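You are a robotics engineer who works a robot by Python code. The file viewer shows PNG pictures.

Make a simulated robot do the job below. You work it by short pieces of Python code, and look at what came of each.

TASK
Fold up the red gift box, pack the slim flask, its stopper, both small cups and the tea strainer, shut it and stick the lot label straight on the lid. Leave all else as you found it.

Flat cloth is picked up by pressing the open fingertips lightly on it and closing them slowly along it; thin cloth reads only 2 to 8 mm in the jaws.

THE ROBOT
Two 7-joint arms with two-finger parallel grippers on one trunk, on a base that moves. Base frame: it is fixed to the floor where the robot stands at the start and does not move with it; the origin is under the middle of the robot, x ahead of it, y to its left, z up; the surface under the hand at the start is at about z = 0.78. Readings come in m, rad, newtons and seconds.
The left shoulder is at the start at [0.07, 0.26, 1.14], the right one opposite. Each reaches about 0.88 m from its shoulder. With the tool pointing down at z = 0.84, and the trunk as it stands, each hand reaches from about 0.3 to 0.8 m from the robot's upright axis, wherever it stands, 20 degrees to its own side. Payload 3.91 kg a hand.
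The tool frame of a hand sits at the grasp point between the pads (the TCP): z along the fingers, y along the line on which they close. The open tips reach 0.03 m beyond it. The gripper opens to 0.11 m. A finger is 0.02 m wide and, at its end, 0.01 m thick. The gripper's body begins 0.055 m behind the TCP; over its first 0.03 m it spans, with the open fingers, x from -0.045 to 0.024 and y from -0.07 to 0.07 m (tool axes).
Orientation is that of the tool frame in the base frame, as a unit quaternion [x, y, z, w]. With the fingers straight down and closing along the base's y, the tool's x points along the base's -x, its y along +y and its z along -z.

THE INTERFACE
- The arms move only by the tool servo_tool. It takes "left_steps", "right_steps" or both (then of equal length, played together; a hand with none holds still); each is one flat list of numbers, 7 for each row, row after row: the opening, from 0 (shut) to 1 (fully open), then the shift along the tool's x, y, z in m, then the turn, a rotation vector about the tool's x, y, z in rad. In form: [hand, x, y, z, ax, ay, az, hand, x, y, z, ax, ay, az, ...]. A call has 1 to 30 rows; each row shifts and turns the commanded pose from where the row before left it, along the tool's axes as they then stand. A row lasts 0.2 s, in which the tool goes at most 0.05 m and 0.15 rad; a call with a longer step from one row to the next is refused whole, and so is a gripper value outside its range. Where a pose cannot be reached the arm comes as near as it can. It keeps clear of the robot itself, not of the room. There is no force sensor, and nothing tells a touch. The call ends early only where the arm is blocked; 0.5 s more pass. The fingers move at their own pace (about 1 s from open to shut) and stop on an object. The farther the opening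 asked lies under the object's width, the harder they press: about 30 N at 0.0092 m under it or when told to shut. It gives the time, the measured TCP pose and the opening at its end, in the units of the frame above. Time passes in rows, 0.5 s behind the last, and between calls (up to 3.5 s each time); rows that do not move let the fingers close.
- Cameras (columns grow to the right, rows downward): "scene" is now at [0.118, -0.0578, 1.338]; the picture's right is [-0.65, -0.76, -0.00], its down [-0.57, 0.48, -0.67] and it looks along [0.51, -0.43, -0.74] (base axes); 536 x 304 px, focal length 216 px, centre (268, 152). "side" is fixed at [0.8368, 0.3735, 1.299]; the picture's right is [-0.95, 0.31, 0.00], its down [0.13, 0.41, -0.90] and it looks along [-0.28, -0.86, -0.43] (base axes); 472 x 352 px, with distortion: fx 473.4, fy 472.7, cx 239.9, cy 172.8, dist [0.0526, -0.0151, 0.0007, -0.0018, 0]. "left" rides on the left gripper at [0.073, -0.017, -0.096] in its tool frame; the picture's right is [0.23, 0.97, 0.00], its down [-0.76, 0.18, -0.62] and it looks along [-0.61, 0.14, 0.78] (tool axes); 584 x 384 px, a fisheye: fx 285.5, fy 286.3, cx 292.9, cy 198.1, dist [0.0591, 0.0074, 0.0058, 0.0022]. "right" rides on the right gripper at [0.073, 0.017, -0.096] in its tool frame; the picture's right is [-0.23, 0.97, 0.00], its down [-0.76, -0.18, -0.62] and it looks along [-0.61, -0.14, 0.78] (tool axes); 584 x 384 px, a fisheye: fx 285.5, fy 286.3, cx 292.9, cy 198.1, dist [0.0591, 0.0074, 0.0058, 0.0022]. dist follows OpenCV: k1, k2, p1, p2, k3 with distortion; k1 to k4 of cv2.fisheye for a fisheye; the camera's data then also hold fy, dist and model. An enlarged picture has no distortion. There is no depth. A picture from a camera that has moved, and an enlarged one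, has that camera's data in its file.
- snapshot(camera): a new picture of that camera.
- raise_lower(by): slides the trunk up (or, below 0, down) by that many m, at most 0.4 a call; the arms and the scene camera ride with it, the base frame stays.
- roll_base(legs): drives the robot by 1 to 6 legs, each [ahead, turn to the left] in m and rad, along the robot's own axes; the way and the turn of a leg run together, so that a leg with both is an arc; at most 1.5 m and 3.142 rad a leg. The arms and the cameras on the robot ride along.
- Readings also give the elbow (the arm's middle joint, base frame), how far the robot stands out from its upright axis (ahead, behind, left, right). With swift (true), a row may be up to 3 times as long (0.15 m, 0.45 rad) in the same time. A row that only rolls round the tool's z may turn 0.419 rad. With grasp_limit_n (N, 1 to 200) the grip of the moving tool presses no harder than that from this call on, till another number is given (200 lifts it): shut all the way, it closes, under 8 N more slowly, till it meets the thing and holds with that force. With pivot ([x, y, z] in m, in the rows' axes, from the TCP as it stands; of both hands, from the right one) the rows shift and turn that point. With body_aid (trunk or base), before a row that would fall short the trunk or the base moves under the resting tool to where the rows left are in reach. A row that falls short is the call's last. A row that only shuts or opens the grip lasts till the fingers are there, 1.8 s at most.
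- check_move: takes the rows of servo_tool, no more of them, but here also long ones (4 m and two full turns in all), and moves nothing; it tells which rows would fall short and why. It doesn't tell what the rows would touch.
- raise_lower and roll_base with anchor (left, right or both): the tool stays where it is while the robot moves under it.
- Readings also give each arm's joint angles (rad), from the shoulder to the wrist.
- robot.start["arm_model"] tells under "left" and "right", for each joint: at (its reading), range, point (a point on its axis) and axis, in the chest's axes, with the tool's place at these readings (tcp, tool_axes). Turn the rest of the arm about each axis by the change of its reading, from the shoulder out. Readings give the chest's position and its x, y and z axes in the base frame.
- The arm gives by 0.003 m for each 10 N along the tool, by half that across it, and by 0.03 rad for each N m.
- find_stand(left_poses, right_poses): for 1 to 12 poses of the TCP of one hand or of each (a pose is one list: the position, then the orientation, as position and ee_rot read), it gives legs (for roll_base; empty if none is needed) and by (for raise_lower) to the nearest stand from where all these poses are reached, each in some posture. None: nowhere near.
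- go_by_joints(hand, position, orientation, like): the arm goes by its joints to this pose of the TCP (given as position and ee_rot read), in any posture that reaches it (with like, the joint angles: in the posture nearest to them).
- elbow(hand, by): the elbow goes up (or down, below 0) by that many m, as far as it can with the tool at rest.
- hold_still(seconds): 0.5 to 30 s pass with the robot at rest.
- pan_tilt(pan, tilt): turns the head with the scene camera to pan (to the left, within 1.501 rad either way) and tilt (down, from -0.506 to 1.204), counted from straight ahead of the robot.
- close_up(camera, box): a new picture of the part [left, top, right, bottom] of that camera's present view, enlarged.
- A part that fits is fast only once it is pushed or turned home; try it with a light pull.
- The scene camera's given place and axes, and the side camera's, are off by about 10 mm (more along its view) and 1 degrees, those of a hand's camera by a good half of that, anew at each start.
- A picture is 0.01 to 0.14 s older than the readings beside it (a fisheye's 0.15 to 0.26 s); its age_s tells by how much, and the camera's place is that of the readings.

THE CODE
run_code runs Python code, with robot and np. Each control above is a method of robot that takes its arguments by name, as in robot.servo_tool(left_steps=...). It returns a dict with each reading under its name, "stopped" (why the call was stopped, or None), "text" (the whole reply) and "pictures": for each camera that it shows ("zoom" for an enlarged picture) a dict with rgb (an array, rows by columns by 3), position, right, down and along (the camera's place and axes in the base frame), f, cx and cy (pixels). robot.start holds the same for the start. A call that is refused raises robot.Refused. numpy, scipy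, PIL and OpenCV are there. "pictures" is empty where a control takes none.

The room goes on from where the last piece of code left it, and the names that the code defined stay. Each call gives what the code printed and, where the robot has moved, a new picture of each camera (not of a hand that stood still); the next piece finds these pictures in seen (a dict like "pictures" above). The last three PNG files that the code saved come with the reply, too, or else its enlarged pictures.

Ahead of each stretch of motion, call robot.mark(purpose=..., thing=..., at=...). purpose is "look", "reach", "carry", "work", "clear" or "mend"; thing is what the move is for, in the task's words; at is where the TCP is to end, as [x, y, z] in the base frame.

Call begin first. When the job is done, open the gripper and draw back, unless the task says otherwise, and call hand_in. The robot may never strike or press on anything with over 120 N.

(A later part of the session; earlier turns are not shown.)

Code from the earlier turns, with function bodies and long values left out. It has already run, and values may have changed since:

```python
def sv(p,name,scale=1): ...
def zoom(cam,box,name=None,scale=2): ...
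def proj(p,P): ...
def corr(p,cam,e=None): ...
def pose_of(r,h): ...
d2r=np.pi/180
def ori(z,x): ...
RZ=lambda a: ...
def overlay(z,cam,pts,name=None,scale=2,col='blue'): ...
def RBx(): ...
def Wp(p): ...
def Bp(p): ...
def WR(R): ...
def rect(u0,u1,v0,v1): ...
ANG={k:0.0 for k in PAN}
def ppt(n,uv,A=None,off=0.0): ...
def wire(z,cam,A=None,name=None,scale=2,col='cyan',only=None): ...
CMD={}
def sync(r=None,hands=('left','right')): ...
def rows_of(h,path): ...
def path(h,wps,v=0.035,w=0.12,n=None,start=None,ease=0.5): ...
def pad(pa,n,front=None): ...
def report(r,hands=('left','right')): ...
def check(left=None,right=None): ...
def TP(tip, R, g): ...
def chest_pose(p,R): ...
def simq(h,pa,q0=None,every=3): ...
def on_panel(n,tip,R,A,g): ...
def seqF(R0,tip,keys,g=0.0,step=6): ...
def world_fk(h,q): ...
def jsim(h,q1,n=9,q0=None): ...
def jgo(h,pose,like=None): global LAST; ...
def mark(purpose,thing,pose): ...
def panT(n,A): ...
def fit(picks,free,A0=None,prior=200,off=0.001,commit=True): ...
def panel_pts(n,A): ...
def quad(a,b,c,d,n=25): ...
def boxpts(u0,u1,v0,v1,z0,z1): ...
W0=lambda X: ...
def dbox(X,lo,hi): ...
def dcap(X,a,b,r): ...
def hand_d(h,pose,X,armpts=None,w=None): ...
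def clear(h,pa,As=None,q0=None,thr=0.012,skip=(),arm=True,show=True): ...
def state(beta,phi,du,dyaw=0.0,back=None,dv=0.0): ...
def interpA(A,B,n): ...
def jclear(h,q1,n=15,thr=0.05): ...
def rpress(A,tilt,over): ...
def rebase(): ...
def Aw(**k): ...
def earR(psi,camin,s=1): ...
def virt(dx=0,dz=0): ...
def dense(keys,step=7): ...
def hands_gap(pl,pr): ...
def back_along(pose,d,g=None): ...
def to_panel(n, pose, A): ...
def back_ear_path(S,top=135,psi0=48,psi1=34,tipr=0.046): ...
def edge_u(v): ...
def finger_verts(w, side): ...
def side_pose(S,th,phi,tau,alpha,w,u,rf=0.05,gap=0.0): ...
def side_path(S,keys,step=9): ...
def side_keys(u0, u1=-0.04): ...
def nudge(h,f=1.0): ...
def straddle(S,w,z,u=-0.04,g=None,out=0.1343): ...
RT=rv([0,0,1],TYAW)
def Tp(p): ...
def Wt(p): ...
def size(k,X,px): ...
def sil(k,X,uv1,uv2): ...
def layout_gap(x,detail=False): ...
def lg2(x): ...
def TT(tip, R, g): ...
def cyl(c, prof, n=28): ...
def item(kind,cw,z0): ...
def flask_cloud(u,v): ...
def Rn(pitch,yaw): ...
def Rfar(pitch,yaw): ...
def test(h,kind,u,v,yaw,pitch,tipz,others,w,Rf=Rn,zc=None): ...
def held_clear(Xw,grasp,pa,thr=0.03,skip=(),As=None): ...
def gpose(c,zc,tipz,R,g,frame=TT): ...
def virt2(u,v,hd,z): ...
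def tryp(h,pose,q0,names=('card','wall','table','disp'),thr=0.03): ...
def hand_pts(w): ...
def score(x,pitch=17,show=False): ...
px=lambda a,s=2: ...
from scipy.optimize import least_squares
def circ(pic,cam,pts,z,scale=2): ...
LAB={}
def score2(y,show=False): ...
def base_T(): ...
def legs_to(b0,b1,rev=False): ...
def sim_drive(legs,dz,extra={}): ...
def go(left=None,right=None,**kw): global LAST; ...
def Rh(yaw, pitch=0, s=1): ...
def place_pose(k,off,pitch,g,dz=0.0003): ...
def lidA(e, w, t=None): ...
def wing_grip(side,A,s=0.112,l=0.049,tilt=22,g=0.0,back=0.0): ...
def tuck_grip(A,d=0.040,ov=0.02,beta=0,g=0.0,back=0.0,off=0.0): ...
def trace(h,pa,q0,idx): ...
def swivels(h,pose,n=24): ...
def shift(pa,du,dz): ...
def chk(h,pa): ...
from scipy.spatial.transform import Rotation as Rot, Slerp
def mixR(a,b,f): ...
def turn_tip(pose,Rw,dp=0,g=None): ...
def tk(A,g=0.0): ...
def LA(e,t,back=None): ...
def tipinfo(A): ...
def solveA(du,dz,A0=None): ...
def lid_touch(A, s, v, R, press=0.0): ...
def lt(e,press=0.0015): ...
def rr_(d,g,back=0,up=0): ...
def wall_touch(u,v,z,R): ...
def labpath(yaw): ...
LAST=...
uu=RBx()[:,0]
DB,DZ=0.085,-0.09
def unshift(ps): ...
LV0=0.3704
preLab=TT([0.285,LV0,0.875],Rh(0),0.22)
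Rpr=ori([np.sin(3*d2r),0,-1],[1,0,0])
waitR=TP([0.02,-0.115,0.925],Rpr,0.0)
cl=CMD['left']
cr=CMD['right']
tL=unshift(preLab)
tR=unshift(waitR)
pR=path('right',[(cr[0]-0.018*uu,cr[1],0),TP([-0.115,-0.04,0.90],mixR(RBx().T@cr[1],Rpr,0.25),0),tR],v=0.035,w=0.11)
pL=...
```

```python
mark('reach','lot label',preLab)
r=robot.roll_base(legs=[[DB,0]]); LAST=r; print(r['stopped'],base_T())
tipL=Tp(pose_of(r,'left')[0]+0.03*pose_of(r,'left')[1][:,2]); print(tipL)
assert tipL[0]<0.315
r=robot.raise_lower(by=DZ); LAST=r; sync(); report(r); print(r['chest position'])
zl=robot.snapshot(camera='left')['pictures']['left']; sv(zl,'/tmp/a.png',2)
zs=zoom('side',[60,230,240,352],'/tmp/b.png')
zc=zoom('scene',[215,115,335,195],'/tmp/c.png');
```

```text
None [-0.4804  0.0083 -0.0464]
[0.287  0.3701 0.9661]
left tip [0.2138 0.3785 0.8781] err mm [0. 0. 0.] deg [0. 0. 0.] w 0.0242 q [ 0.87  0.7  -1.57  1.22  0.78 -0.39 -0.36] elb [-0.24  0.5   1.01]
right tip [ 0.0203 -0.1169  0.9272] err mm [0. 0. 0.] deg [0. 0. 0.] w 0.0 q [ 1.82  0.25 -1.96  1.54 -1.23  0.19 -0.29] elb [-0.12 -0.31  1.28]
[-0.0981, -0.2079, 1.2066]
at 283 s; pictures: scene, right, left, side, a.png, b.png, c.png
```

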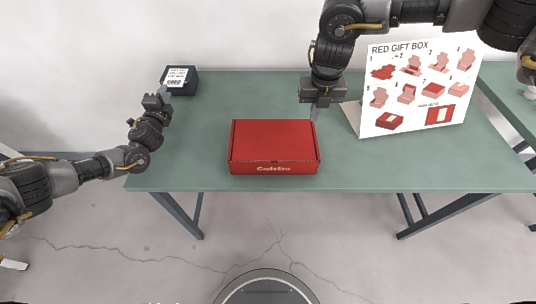

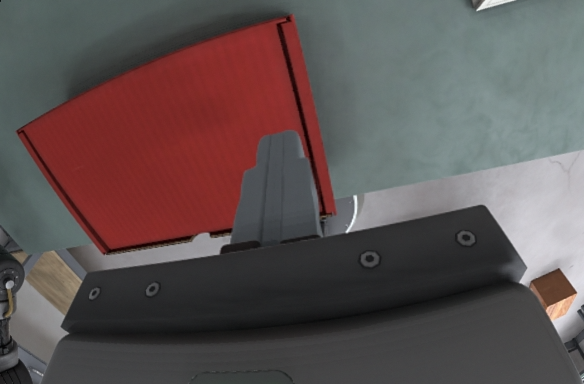

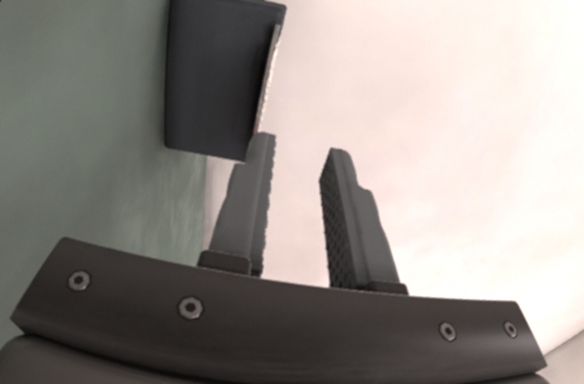

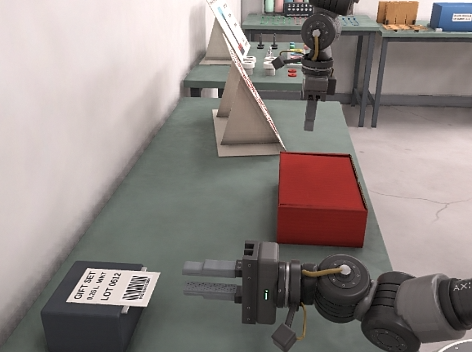

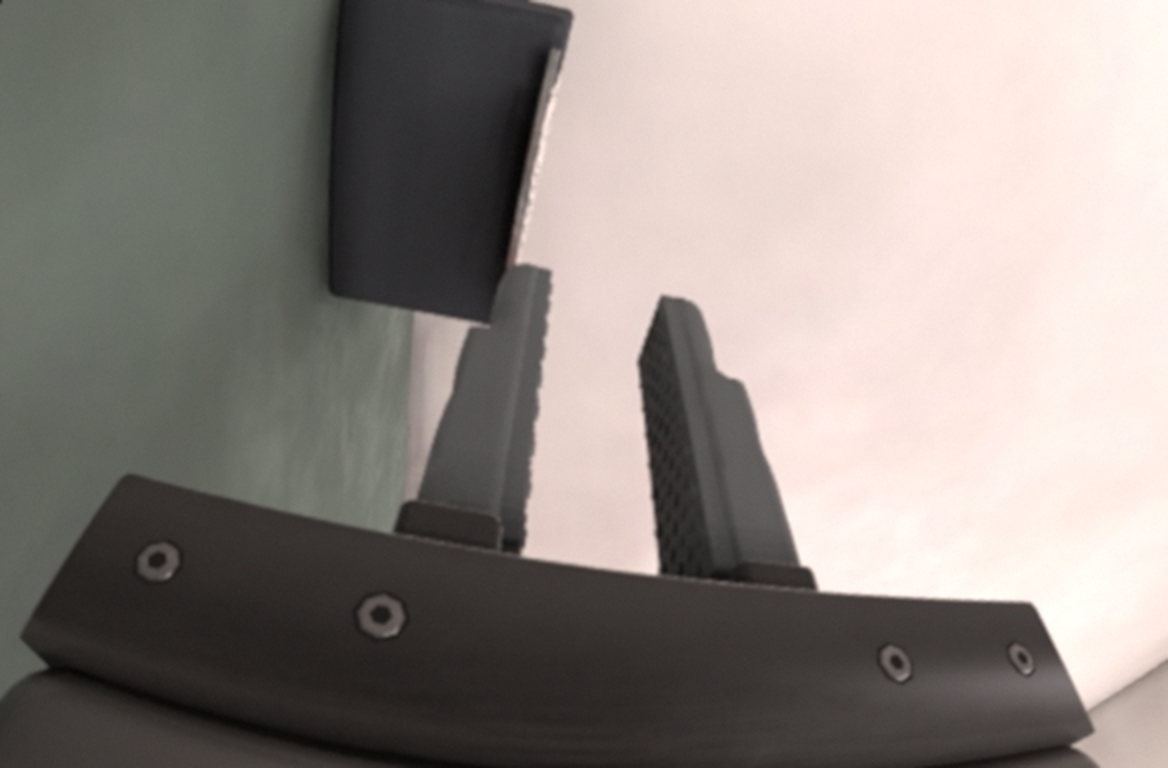

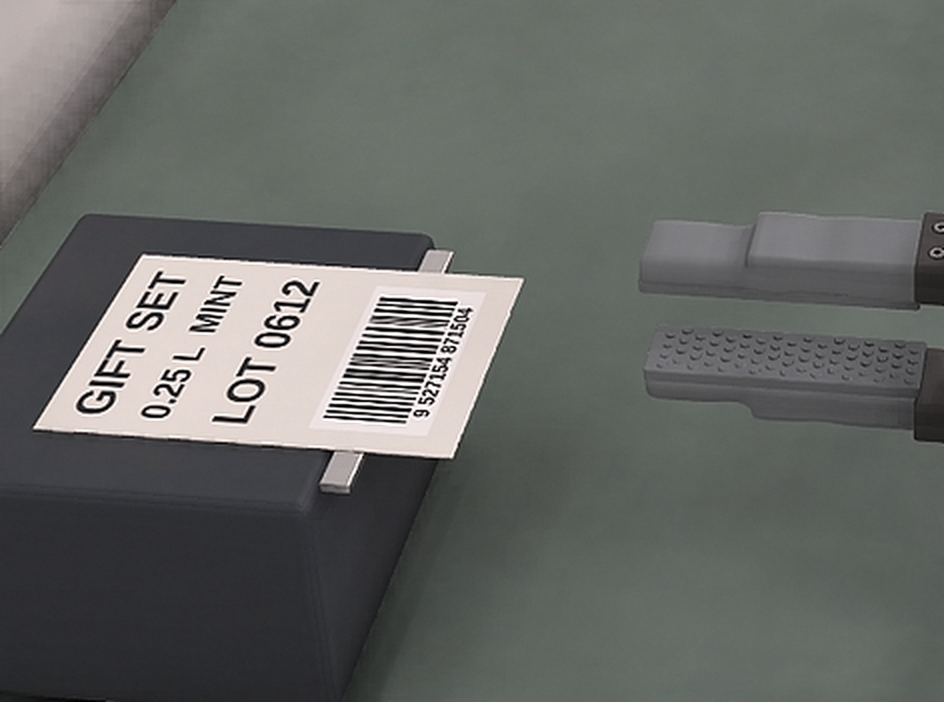

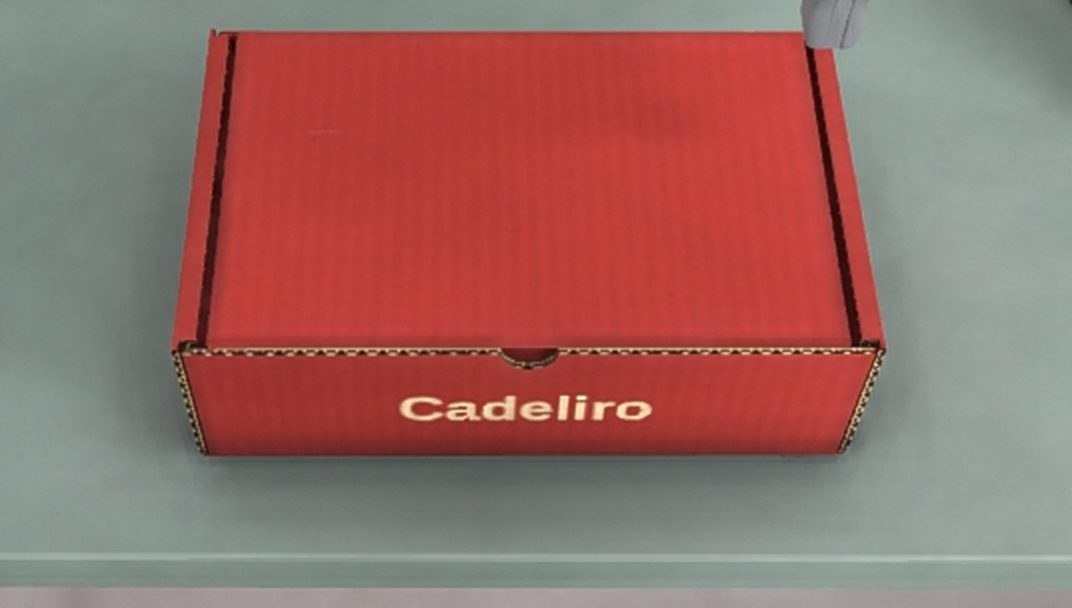

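```python
gLab=TT([0.3485,LV0,0.8558],Rh(0),0.2)
pL=path('left',[TT([0.318,LV0,0.8575],Rh(0),0.2),gLab],v=0.018)
clear('left',pL,thr=0.03); print(robot.check_move(left_steps=rows_of('left',pL))['text'])
mark('reach','lot label',gLab)
r=go(left=pL)
zl=zoom('left',[220,20,380,220]); overlay(zl,'left',{k:Wt(v) for k,v in LAB.items()}|{'FR':Wt([0.331,0.3327,0.8558])},'/tmp/a.png',2)
zs=zoom('side',[100,250,210,330],'/tmp/b.png');
```

```text
left 6 rows; ik err 0.0 finger-disp -3@5; body-table 14@5; wrist-table 20@5; fore-table 20@2
   qmin [ 0.87  0.49 -1.57  0.76  0.66 -0.37 -0.34] qmax [ 0.9   0.67 -1.52  1.17  0.77 -0.19 -0.21]
every row is in reach
left tip [0.2759 0.3761 0.8541] err mm [-0.6 -1.4 -1.8] deg [ 0.  -0.1 -0.1] w 0.0224 q [ 0.9   0.48 -1.51  0.75  0.66 -0.18 -0.21] elb [-0.21  0.42  0.99]
at 284 s; pictures: scene, left, side, a.png, b.png
```

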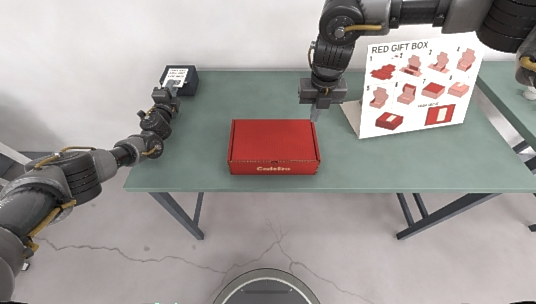

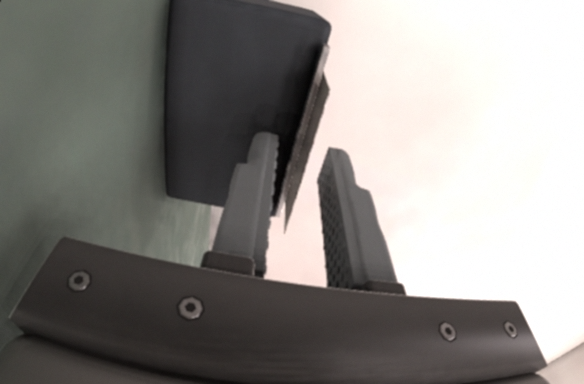

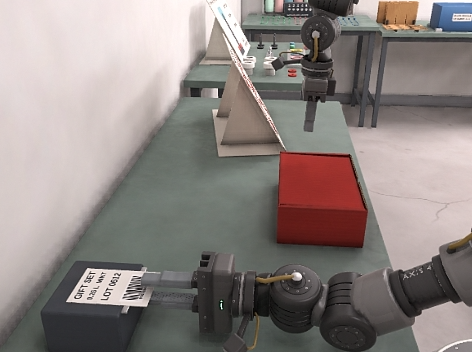

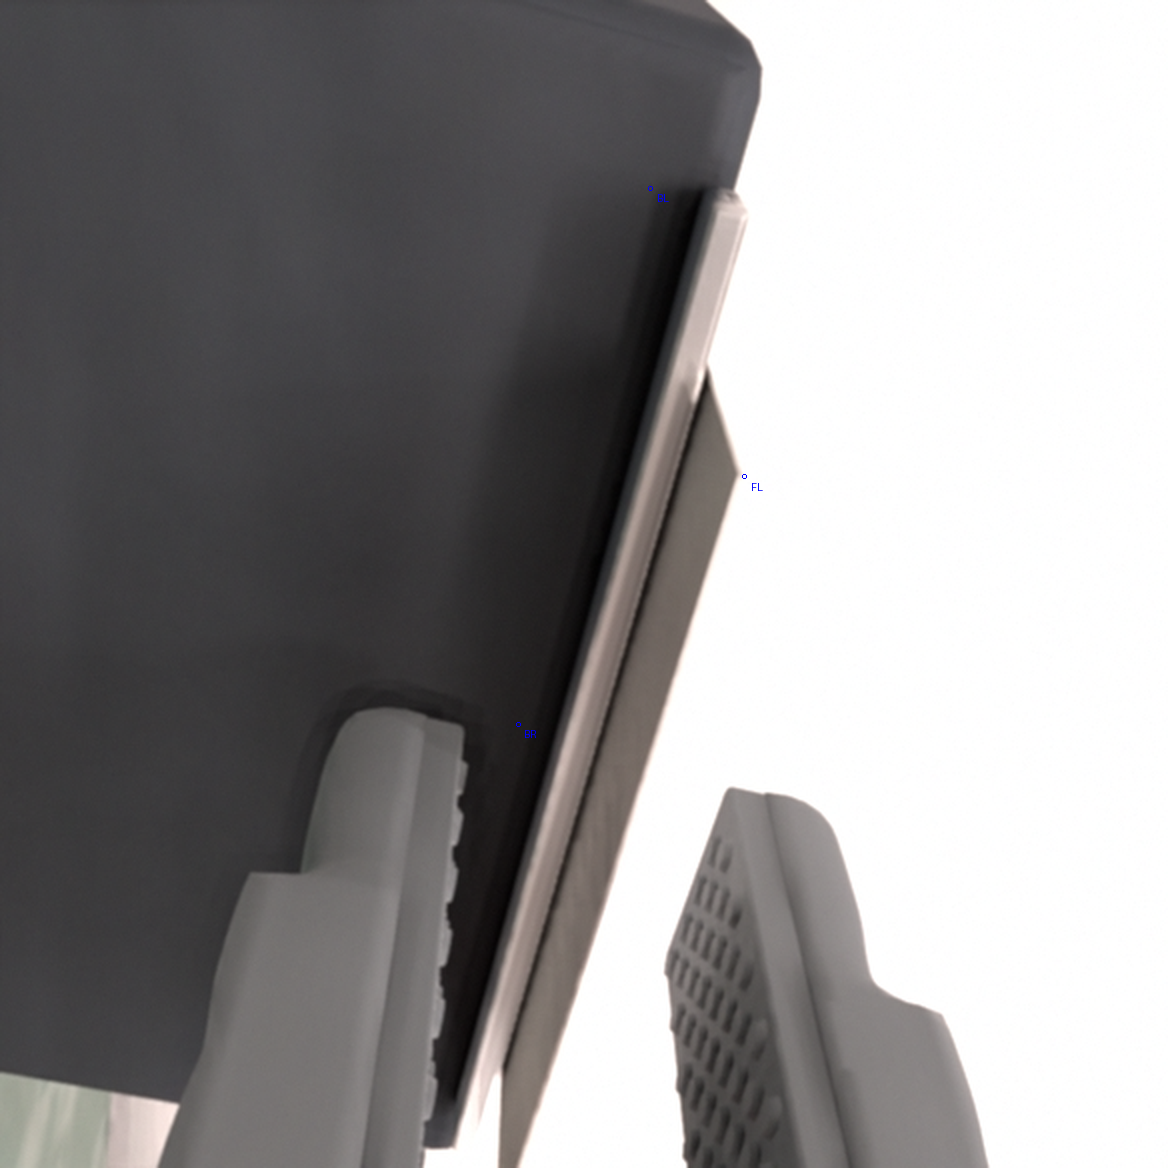

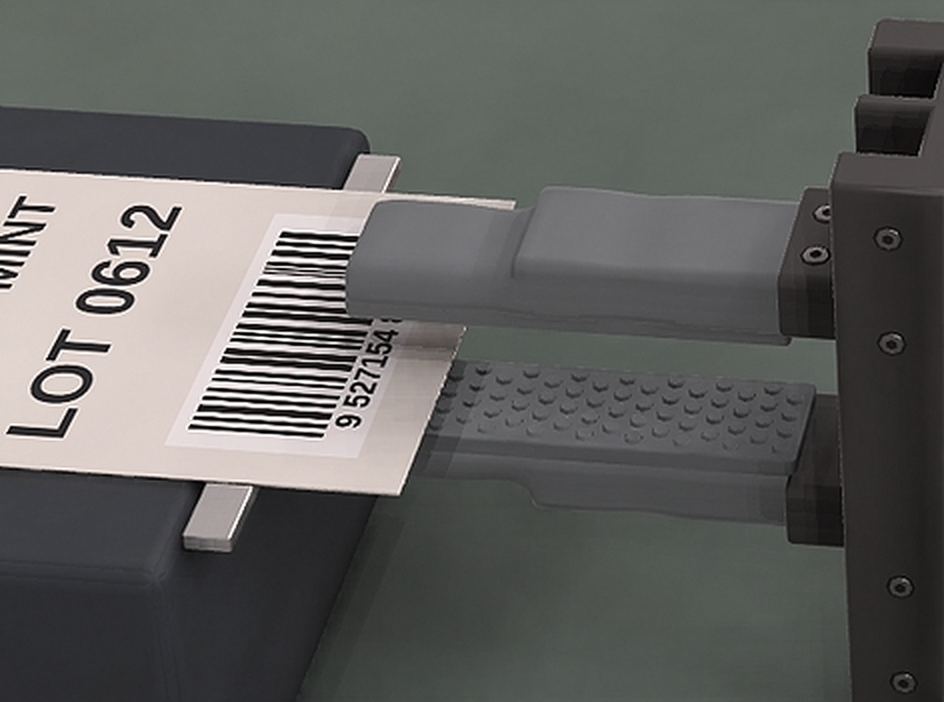

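```python
c=CMD['left']; g1=(c[0]+RT@np.array([0.0006,0.0012,0.002]),c[1],0.2)
mark('reach','lot label',g1)
r=go(left=[g1,g1[:2]+(0.0,)]); gLm=pose_of(r,'left')
zs0=zoom('side',[55,245,205,345],'/tmp/a.png')
pL=path('left',[(g1[0]+RT@np.array([-0.004,0,0.005]),c[1],0),(g1[0]+RT@np.array([-0.022,0,0.022]),c[1],0)],v=0.008)
mark('carry','lot label',pL[-1])
r=go(left=pL)
zs=zoom('side',[55,235,215,345],'/tmp/b.png'); zl=robot.snapshot(camera='left')['pictures']['left']; sv(zl,'/tmp/c.png',2)
```

```text
left tip [0.2777 0.3781 0.8564] err mm [ 0.6 -0.7 -1.4] deg [-0.1 -0.  -0.1] w 0.0 q [ 0.9   0.48 -1.51  0.76  0.66 -0.18 -0.21] elb [-0.21  0.43  0.99]
left tip [0.2563 0.3791 0.8778] err mm [ 1.2  0.2 -2.1] deg [ 0.  -0.1 -0.1] w 0.0 q [ 0.9   0.6  -1.52  1.01  0.67 -0.3  -0.29] elb [-0.22  0.47  1.  ]
at 287 s; pictures: scene, left, side, a.png, b.png, c.png
```

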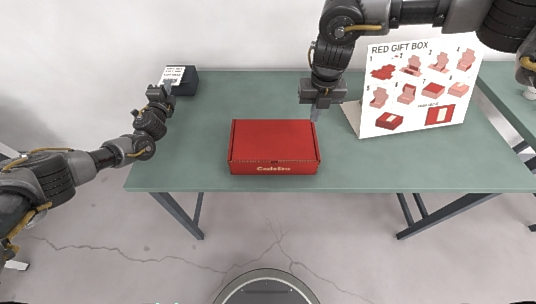

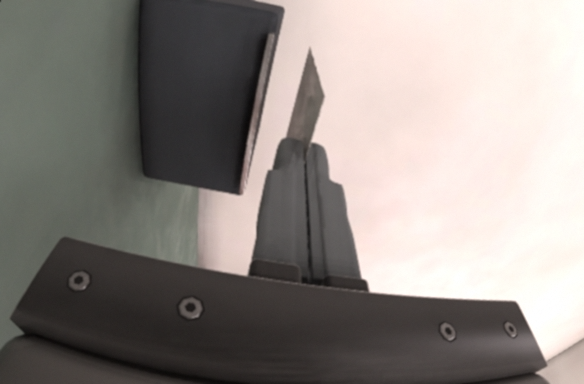

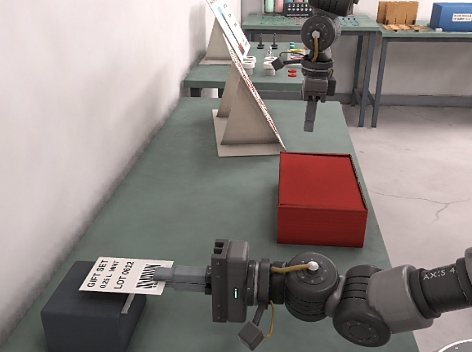

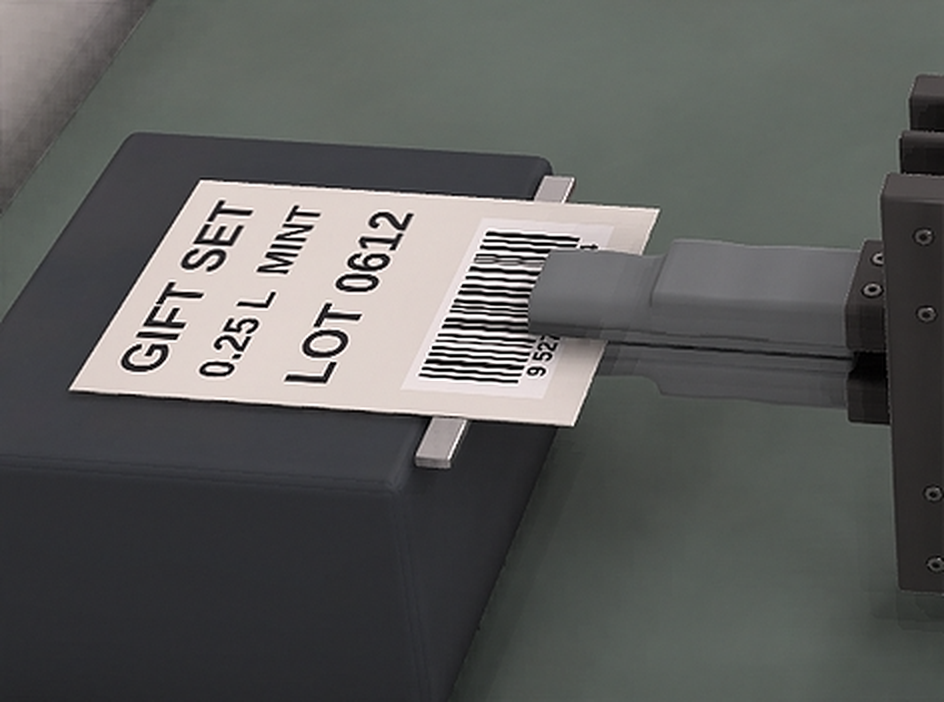

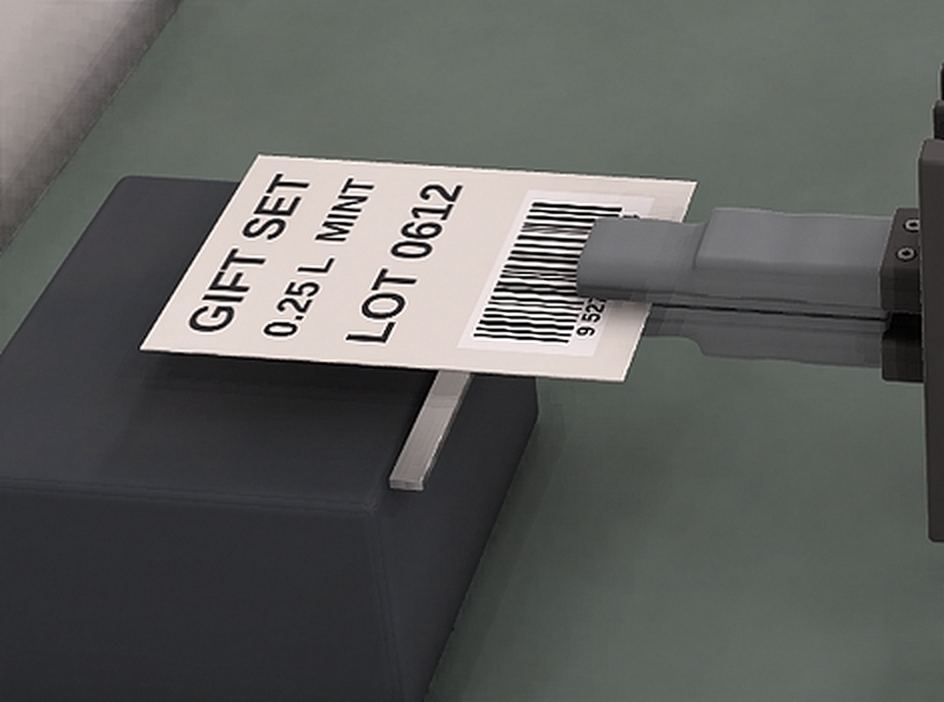

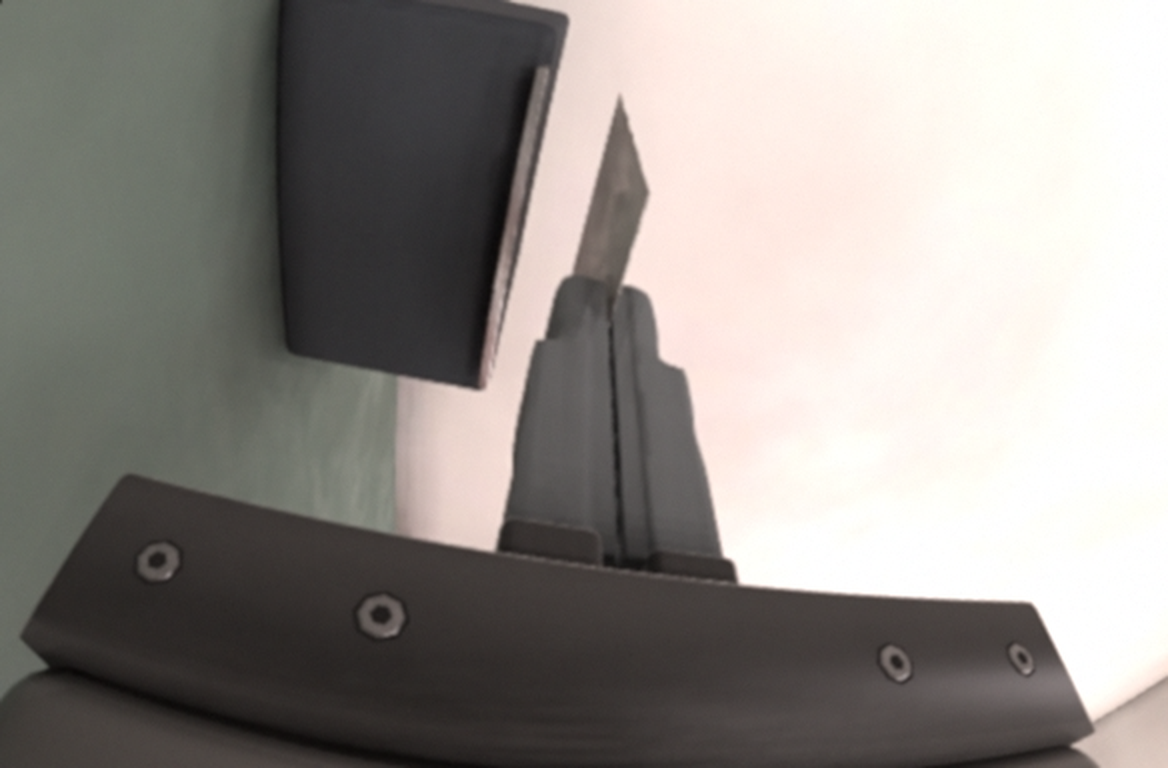

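```python
LW,LL=0.0756,0.1135
pm,Rm=pose_of(LAST,'left')
def lab_corners(x,p,R):  # x: centre in tool frame (3), rotation vector in the tool frame (3); tool z along label, tool x across
    Rl=Rot.from_rotvec(x[3:]).as_matrix()
    loc={'FL':(LW/2,0,-LL/2),'FR':(-LW/2,0,-LL/2),'BL':(LW/2,0,LL/2),'BR':(-LW/2,0,LL/2)}
    return {k:p+R@(x[:3]+Rl@np.array(v)) for k,v in loc.items()}
def fit_lab(picks,p,R,x0):
    def f(x):
        C=lab_corners(x,p,R); return np.concatenate([((proj(corr(z,cam),[C[k] for k in pts])+0.5)*sc_-0.5-np.array(list(pts.values()))).ravel()/sc_ for z,cam,sc_,pts in picks]+[(x-x0)*[100,300,100,30,10,30]])
    s=least_squares(f,x0); print('label in hand mm',(s.x[:3]*1000).round(1),'deg',(s.x[3:]/d2r).round(2),'rms',np.sqrt(np.mean(s.fun**2)).round(2)); return s.x
x0=np.r_[gLm[1].T@(Wt([0.3877,LV0,0.8558])-gLm[0]),Rot.from_matrix(gLm[1].T@RT@Rh(0)).as_rotvec()]; print((x0[:3]*1000).round(1),(x0[3:]/d2r).round(2))
XL=fit_lab([(zs,'side',2,{'FL':(624,381),'FR':(697,182),'BL':(141,349),'BR':(258,155)}),(zl,'left',2,{'BL':(619,94),'FL':(649,192)})],pm,Rm,x0)
zr=robot.snapshot(camera='right')['pictures']['right']; ANG['lid']=180-ANG['back']+1.4
zc=zoom('scene',[215,105,335,185],'/tmp/a.png'); wire(zc,'scene',name='/tmp/b.png',only=['lid','front','outL','outR'])
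z1=zoom('side',[265,140,385,255]); wire(z1,'side',name='/tmp/c.png',only=['lid','front','outL','outR']);
```

```text
[-0.4 -0.6 68. ] [0.02 0.14 0.11]
label in hand mm [-0.9  0.8 67.7] deg [ 0.06  0.07 -0.67] rms 0.46
at 287 s; pictures: a.png, b.png, c.png
```

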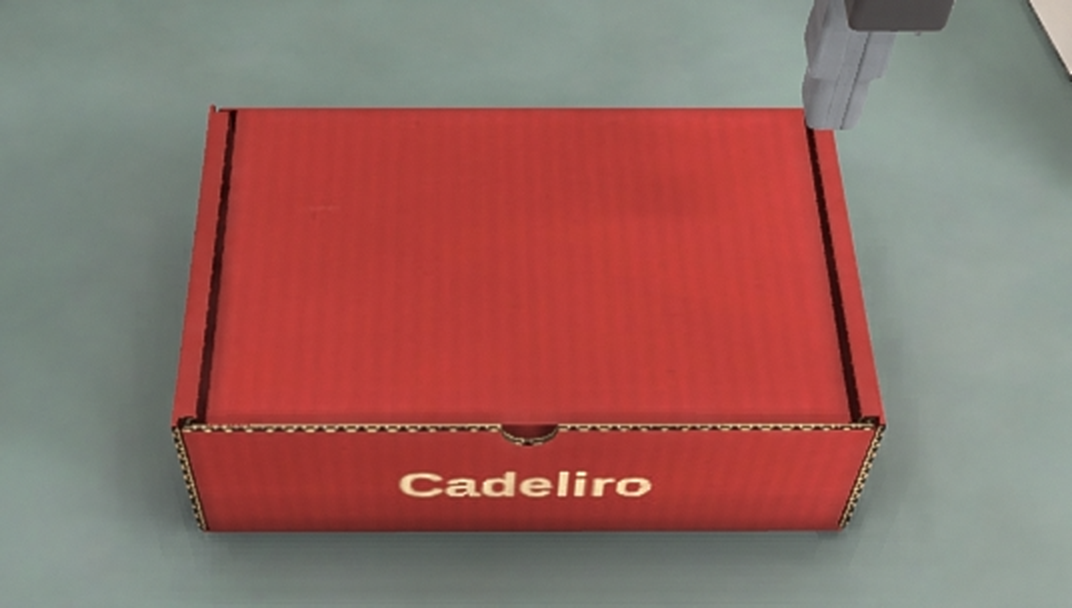

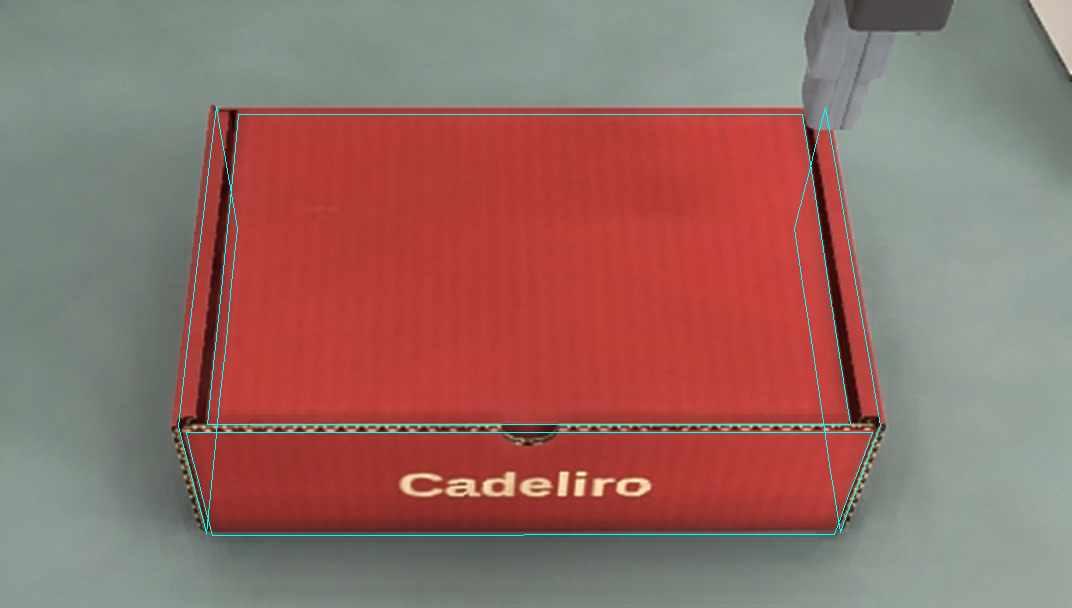

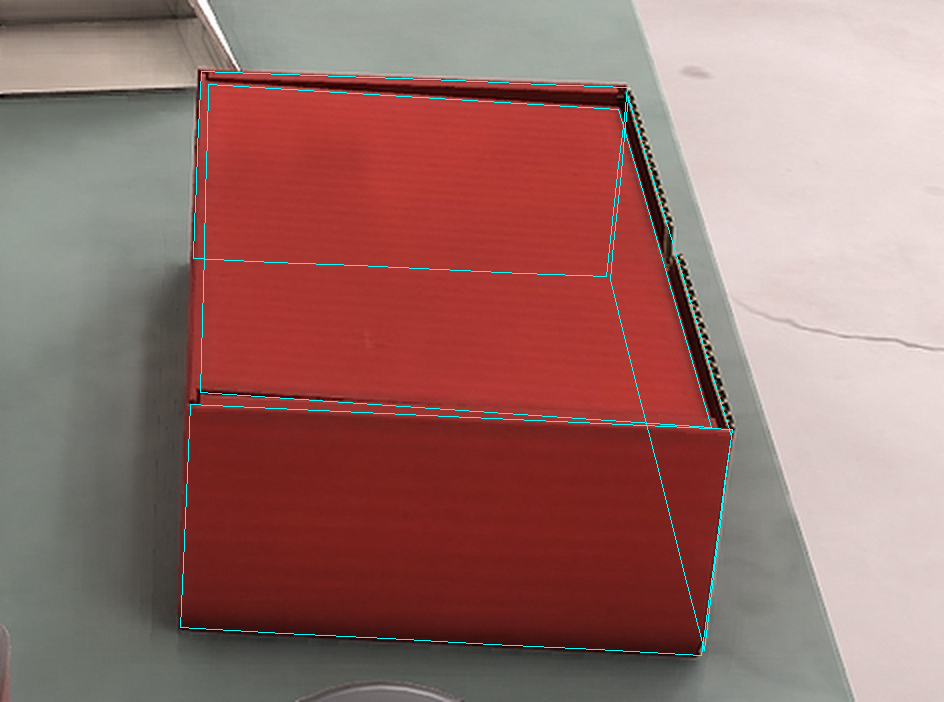

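```python
zk=zoom('scene',[408,98,468,132],'/tmp/a.png',2)
```

```text
at 287 s; pictures: a.png
```

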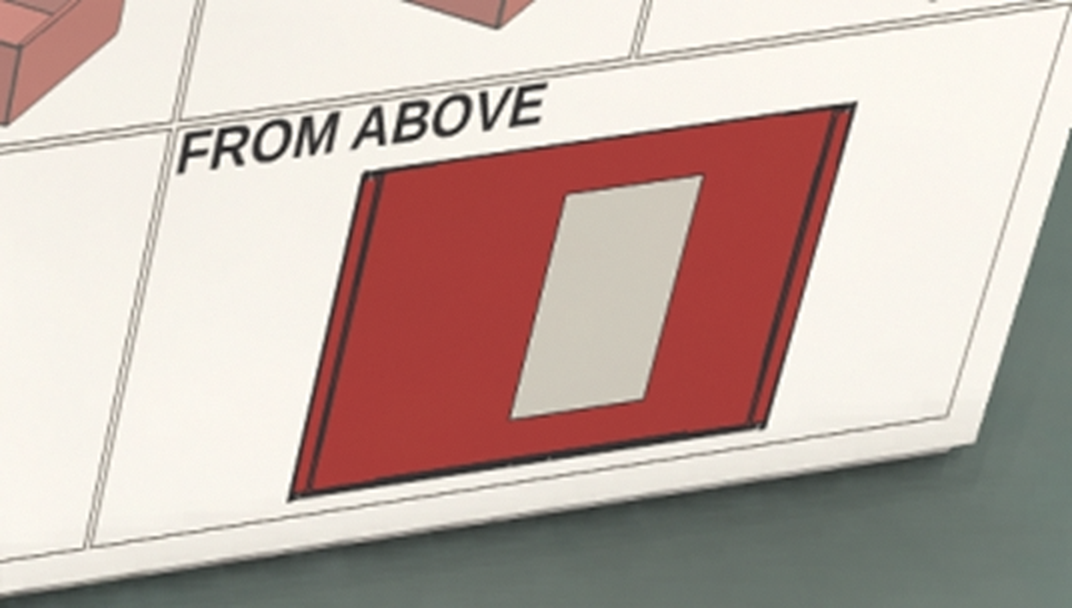

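```python
import cv2
H=cv2.getPerspectiveTransform(np.float32([[363,173],[856,103],[764,428],[290,499]]),np.float32([[0.085,0.134],[0.085,-0.134],[-0.085,-0.134],[-0.085,0.134]]))
P=cv2.perspectiveTransform(np.float32([[[567,195],[703,175],[644,399],[511,419],[380,172],[837,107],[532,461]]]),H)[0]; print(P.round(4),P[:4].mean(0).round(4))
```

```text
[[ 0.0584  0.0167]
 [ 0.0586 -0.0577]
 [-0.0585 -0.0581]
 [-0.0587  0.0167]
 [ 0.0843  0.1247]
 [ 0.0843 -0.1238]
 [-0.084  -0.0018]] [-0.     -0.0206]
at 287 s; pictures: none, as the robot has not moved
```

```python
ANG.update(du=1.0,dyaw=0.1); rebase()
LU,LVt=0.0005,-0.0206
def lidz(u): return 0.8643-(0.079-u)*np.tan(1.5*d2r)
Rin=Rot.from_rotvec([XL[3],XL[4],0]).as_matrix(); XL[5]=0; XL[1]=0.0002
def lab_pose(theta,gap,du=0,dv=0,dyaw=0,g=0.0):
    Rl=WR(RZ(dyaw)@Rh(0,theta)); far=Wp([LU+LL/2+du,LVt+dv,lidz(LU+LL/2)+gap]); cen=far-Rl[:,2]*LL/2
    R=Rl@Rin.T; return (cen-R@XL[:3],R,g)
hov=lab_pose(7,0.010)
c=CMD['left']
pL=path('left',[TT([0.22,0.35,0.905],Rh(0,1),0),TT([0.085,0.24,0.92],Rh(0,3),0),(hov[0]+[0,0,0.022]+0.07*RBx()[:,1],hov[1],0),hov],v=0.035)
print(len(pL)); clear('left',pL,thr=0.03); 
Xlab=np.array([pm+Rm@(XL[:3]+[x,0,z]) for x in np.linspace(-LW/2,LW/2,12) for z in np.linspace(-LL/2,LL/2,16)]); held_clear(Xlab,(pm,Rm),pL,skip=('disp',),thr=0.03)
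hands_gap(pL,[CMD['right']]); print('label-right',min(min(d.min() for d in hand_d('right',CMD['right'],ps[0]+((Xlab-pm)@Rm)@ps[1].T).values()) for ps in pL))
trace('left',pL,LAST['left_joint angles'],(0,4,8,12,16)); check(left=pL+[lab_pose(7,0),back_along(lab_pose(7,0.004),0.04)]);
```

```text
20
left 20 rows; ik err 0.0 finger-lid 13@19; finger-front 14@19; finger-tuck 15@19; finger-disp 28@0
   qmin [ 0.14 -0.19 -1.57  1.15  0.7  -0.65 -1.99] qmax [ 0.89  0.84 -1.14  2.15  1.41 -0.3  -0.33]
   held: lid 10@19; back 23@19
gap between hands 100 mm
label-right 0.06731634349999152
   0 [ 0.8  0.7 -1.4  1.2  0.7 -0.3 -0.4] elb [-0.17  0.48  1.  ]
   4 [ 0.7  0.8 -1.4  1.7  0.9 -0.6 -0.7] elb [-0.22  0.53  1.  ]
   8 [ 0.5  0.7 -1.3  2.1  1.2 -0.6 -1.3] elb [-0.26  0.49  0.93]
   12 [ 0.2  0.3 -1.1  2.2  1.2 -0.5 -1.8] elb [-0.33  0.36  0.85]
   16 [ 0.1 -0.1 -1.   2.   1.1 -0.4 -2. ] elb [-0.37  0.21  0.83]
   19 [ 0.1 -0.2 -1.   1.7  1.1 -0.2 -1.9] elb [-0.37  0.16  0.84] worst 0.000
left hand would fall short: row 20, 22 (row 20: the arm would meet the robot's body; short by 0.014 m and 0.0 rad; the last pose is in reach with the trunk moved by 0.1 m; with body_aid the robot looks for a place from which the rows are in reach)
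at 287 s; pictures: scene, side
```

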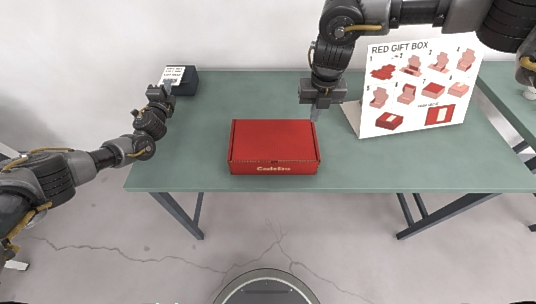

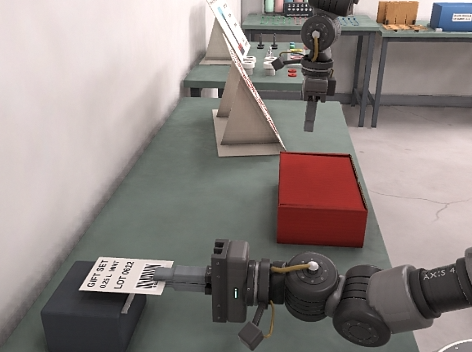

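```python
for du,dz in ((0,0.08),(0,0.12),(0,0.16),(0.06,0.08)):
    tail=[hov,lab_pose(7,0),back_along(lab_pose(7,0.004),0.03),back_along(lab_pose(7,0.004),0.045)]
    way=shift([TT([0.22,0.35,0.905+dz*0.8],Rh(0,1),0),TT([0.085,0.24,0.92+dz*0.4],Rh(0,3),0),(hov[0]+[0,0,0.022]+0.07*RBx()[:,1],hov[1],0)]+tail,du,dz)
    pa=path('left',way[:4],v=0.04)+way[4:]
    print(du,dz,len(pa),chk('left',pa)[:160])
    REAL=LAST
    q=trace('left',pa,LAST['left_joint angles'],(len(pa)-3,))
```

```text
0 0.08 20 every row is in reach
   17 [ 0.1 -0.2 -1.1  1.4  1.1 -0.1 -1.6] elb [-0.36  0.18  0.84]
   19 [-0.  -0.2 -1.1  1.5  1.1 -0.1 -1.7] elb [-0.4   0.18  0.84] worst 0.000
0 0.12 21 left hand would fall short: row 18 (row 18: the arm would meet the robot's body; short by 0.009 m and 0.0 rad; another posture of the arm reaches the last pose;
   18 [ 0.1 -0.2 -1.1  1.3  1.1 -0.1 -1.5] elb [-0.36  0.17  0.84]
   20 [-0.  -0.2 -1.1  1.4  1.1 -0.  -1.6] elb [-0.4   0.18  0.84] worst 0.000
0 0.16 21 left hand would fall short: row 18 (row 18: the arm would meet the robot's body; short by 0.018 m and 0.0 rad; the last pose is in reach with the trunk moved by
   18 [ 0.1 -0.2 -1.1  1.   1.1 -0.  -1.3] elb [-0.35  0.16  0.85]
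   20 [ 0.  -0.2 -1.1  1.2  1.2  0.  -1.4] elb [-0.39  0.17  0.84] worst 0.000
0.06 0.08 19 every row is in reach
   16 [ 0.3 -0.2 -1.1  1.3  1.1 -0.3 -1.4] elb [-0.3   0.18  0.85]
   18 [ 0.2 -0.2 -1.2  1.4  1.2 -0.2 -1.6] elb [-0.33  0.18  0.84] worst 0.000
at 287 s; pictures: scene, side
```

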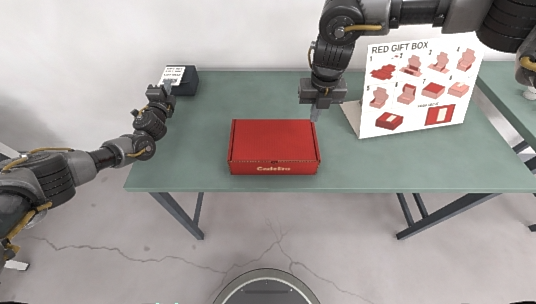

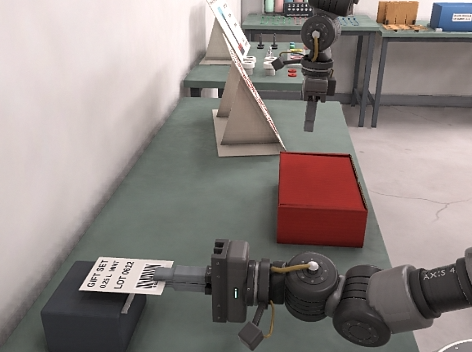

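```python
def virt_poses(pa,back,turn,dz):
    # poses as they would lie relative to the robot after backing by `back`, turning by `turn` deg and raising by dz
    x,y,hd=LAST['robot x, y, heading']; o=np.array([x,y,0]); o2=o-back*np.array([np.cos(hd),np.sin(hd),0]); Rz_=RZ(-turn)
    return [(o+Rz_@(p-o2)-[0,0,dz],Rz_@R,g) for p,R,g in pa]
for back,turn,dz in ((0.10,0,0),(0.10,0,0.06),(0.14,0,0),(0.0,-12,0.05),(0.05,-10,0.04),(0.08,-8,0.0)):
    ex=-0.02*RBx()[:,1]
    tail=[hov,lab_pose(7,0),back_along(lab_pose(7,0.004),0.03),back_along(lab_pose(7,0.004),0.045)]; tail=[(p+ex,R,g) for p,R,g in tail]
    way=virt_poses([TT([0.085,0.24,0.92],Rh(0,3),0),(hov[0]+[0,0,0.022]+0.07*RBx()[:,1],hov[1],0)]+tail,back,turn,dz)
    pa=path('left',way[:3],v=0.04)+way[3:]
    print(back,turn,dz,'L',chk('left',pa)[:130])
    q=trace('left',pa,LAST['left_joint angles'],())
    for pit in (3,12):
        pr=virt_poses([TP([0.057,-0.02,0.862],Rfar(pit,0),0)],back,turn,dz); print('   R',pit,chk('right',pr)[:90])
```

```text
0.1 0 0 L left hand would fall short: row 18 (row 18: the arm would meet the robot's body; short by 0.004 m and 0.0 rad; another posture of 
   17 [ 0.3 -0.2 -1.2  1.5  1.2 -0.4 -1.7] elb [-0.29  0.16  0.86] worst 0.000
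   R 3 right hand would fall short: row 1 (row 1: joint 3 at its end (1 is at the shoulder); shor
   R 12 every row is in reach
0.1 0 0.06 L every row is in reach
   17 [ 0.3 -0.2 -1.2  1.3  1.2 -0.4 -1.5] elb [-0.28  0.17  0.86] worst 0.000
   R 3 right hand would fall short: row 1 (row 1: joint 3 at its end (1 is at the shoulder); shor
   R 12 every row is in reach
0.14 0 0 L every row is in reach
   17 [ 0.5 -0.2 -1.3  1.4  1.3 -0.5 -1.6] elb [-0.23  0.17  0.88] worst 0.000
   R 3 right hand would fall short: row 1 (row 1: joint 3 at its end (1 is at the shoulder); shor
   R 12 right hand would fall short: row 1 (row 1: joint 3 at its end (1 is at the shoulder); shor
0.0 -12 0.05 L every row is in reach
   21 [-0.1 -0.2 -0.9  1.7  1.2 -0.  -1.9] elb [-0.43  0.17  0.84] worst 0.000
   R 3 right hand would fall short: row 1 (row 1: joint 2 at its end (1 is at the shoulder); shor
   R 12 every row is in reach
0.05 -10 0.04 L every row is in reach
   19 [ 0.  -0.2 -1.   1.7  1.2 -0.2 -1.8] elb [-0.38  0.18  0.84] worst 0.000
   R 3 right hand would fall short: row 1 (row 1: joint 2, 3 at its end (1 is at the shoulder); s
   R 12 right hand would fall short: row 1 (row 1: joint 2 at its end (1 is at the shoulder); shor
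0.08 -8 0.0 L every row is in reach
   18 [ 0.1 -0.2 -1.   1.7  1.2 -0.3 -1.9] elb [-0.34  0.17  0.85] worst 0.000
   R 3 right hand would fall short: row 1 (row 1: joint 2, 3 at its end (1 is at the shoulder); s
   R 12 right hand would fall short: row 1 (row 1: joint 2, 3 at its end (1 is at the shoulder); s
at 287 s; pictures: scene, side
```

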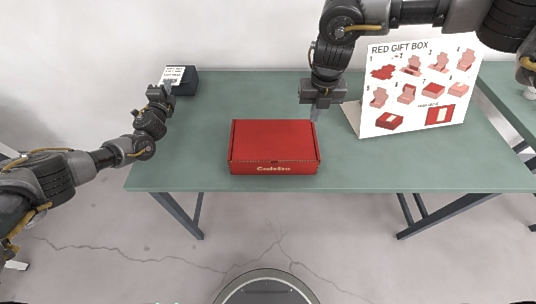

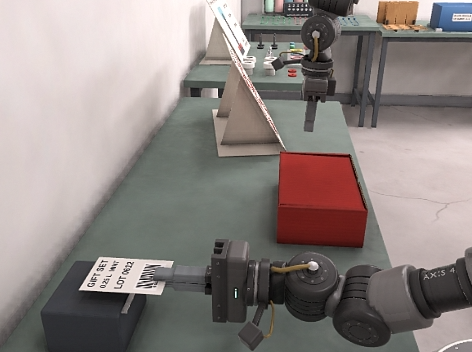

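```python
mark('carry','lot label',hov)
r=robot.roll_base(legs=[[-0.09,0]]); LAST=r; print(r['stopped'],base_T())
r=robot.raise_lower(by=0.06); LAST=r; sync(); report(r); print(r['chest position'])
Rpr=ori([np.sin(12*d2r),np.sin(8*d2r),-1],[1,0,0])
pL=path('left',[TT([0.10,0.25,0.94],Rh(0,3),0),(hov[0]+[0,0,0.022]+0.07*RBx()[:,1],hov[1],0),hov],v=0.035)
waitR=TP([0.062,-0.085,0.895],Rpr,0); pR=path('right',[waitR],v=0.03)
clear('left',pL,thr=0.02); clear('right',pR,thr=0.02); hands_gap(pL,pR); held_clear(Xlab,(pm,Rm),pL,skip=('disp',),thr=0.03)
print(robot.check_move(left_steps=rows_of('left',pL+[lab_pose(7,0),back_along(lab_pose(7,0.004),0.045)]))['text']); print(chk('right',pR+[TP([0.062,-0.02,0.862],Rpr,0)]))
```

```text
None [-0.5696  0.0073  0.0109]
left tip [0.1626 0.3812 0.9368] err mm [0. 0. 0.] deg [0. 0. 0.] w 0.0 q [ 0.9   0.6  -1.52  1.01  0.68 -0.3  -0.29] elb [-0.31  0.47  1.06]
right tip [-0.0696 -0.1147  0.9853] err mm [0. 0. 0.] deg [0. 0. 0.] w 0.0 q [ 1.81  0.25 -1.96  1.54 -1.23  0.19 -0.29] elb [-0.21 -0.3   1.34]
[-0.1816, -0.1725, 1.2672]
left 17 rows; ik err 0.0 finger-lid 13@16; finger-front 14@16; finger-tuck 15@16
   qmin [ 0.48 -0.12 -1.58  1.12  0.71 -0.69 -1.39] qmax [ 0.88  0.69 -1.38  1.71  1.34 -0.36 -0.34]
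right 7 rows; ik err 0.0 
   qmin [ 1.57  0.06 -2.04  0.84 -1.2   0.17 -0.66] qmax [ 1.79  0.24 -1.98  1.48 -0.96  0.24 -0.33]
gap between hands 92 mm
   held: lid 10@16; back 23@16
every row is in reach
every row is in reach
at 290 s; pictures: scene, right, left, side
```

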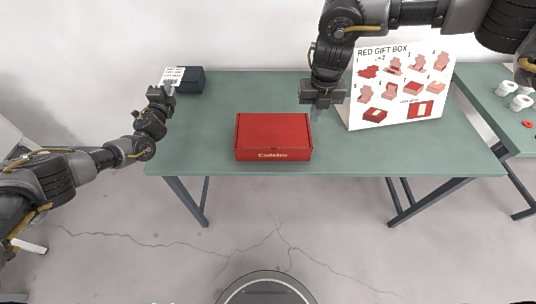

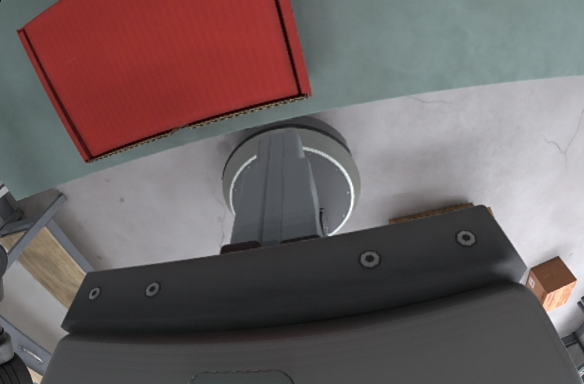

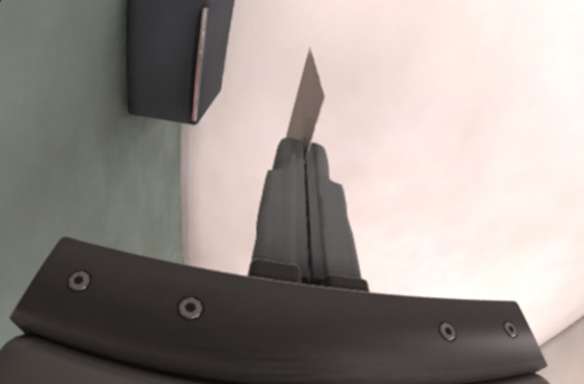

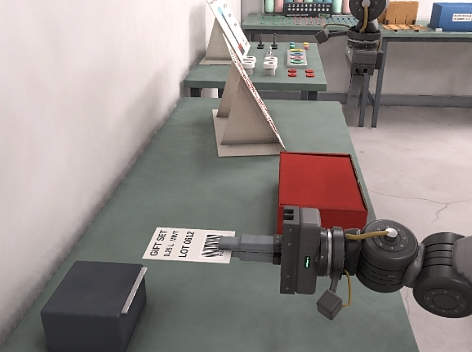

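```python
r=go(left=pL,right=pR)
pm2,Rm2=pose_of(r,'left'); C=lab_corners(XL,pm2,Rm2); print({k:Bp(v).round(4) for k,v in C.items()})
zc=zoom('scene',[225,100,325,165]); overlay(zc,'scene',C,'/tmp/a.png')
zs=zoom('side',[270,140,380,225]); overlay(zs,'side',C,'/tmp/b.png')
zr=robot.snapshot(camera='right')['pictures']['right']; overlay(zr,'right',C,'/tmp/c.png');
```

```text
left tip [-0.0355 -0.0208  0.8867] err mm [ 1.  -1.2  1.8] deg [-0.3  0.1  0.2] w 0.0 q [ 0.43 -0.14 -1.29  1.25  1.21 -0.46 -1.38] elb [-0.41  0.2   0.93]
right tip [ 0.0613 -0.0843  0.8957] err mm [-0.8  0.6  0.7] deg [ 0.1 -0.3  0.2] w 0.0 q [ 1.58  0.07 -2.06  0.88 -0.94  0.24 -0.63] elb [-0.2  -0.24  1.25]
{'FL': array([-0.0545,  0.016 ,  0.8891]), 'FR': array([-0.0542, -0.0596,  0.8895]), 'BL': array([0.0582, 0.0163, 0.8752]), 'BR': array([ 0.0584, -0.0593,  0.8755])}
at 294 s; pictures: scene, right, left, side, a.png, b.png, c.png
```

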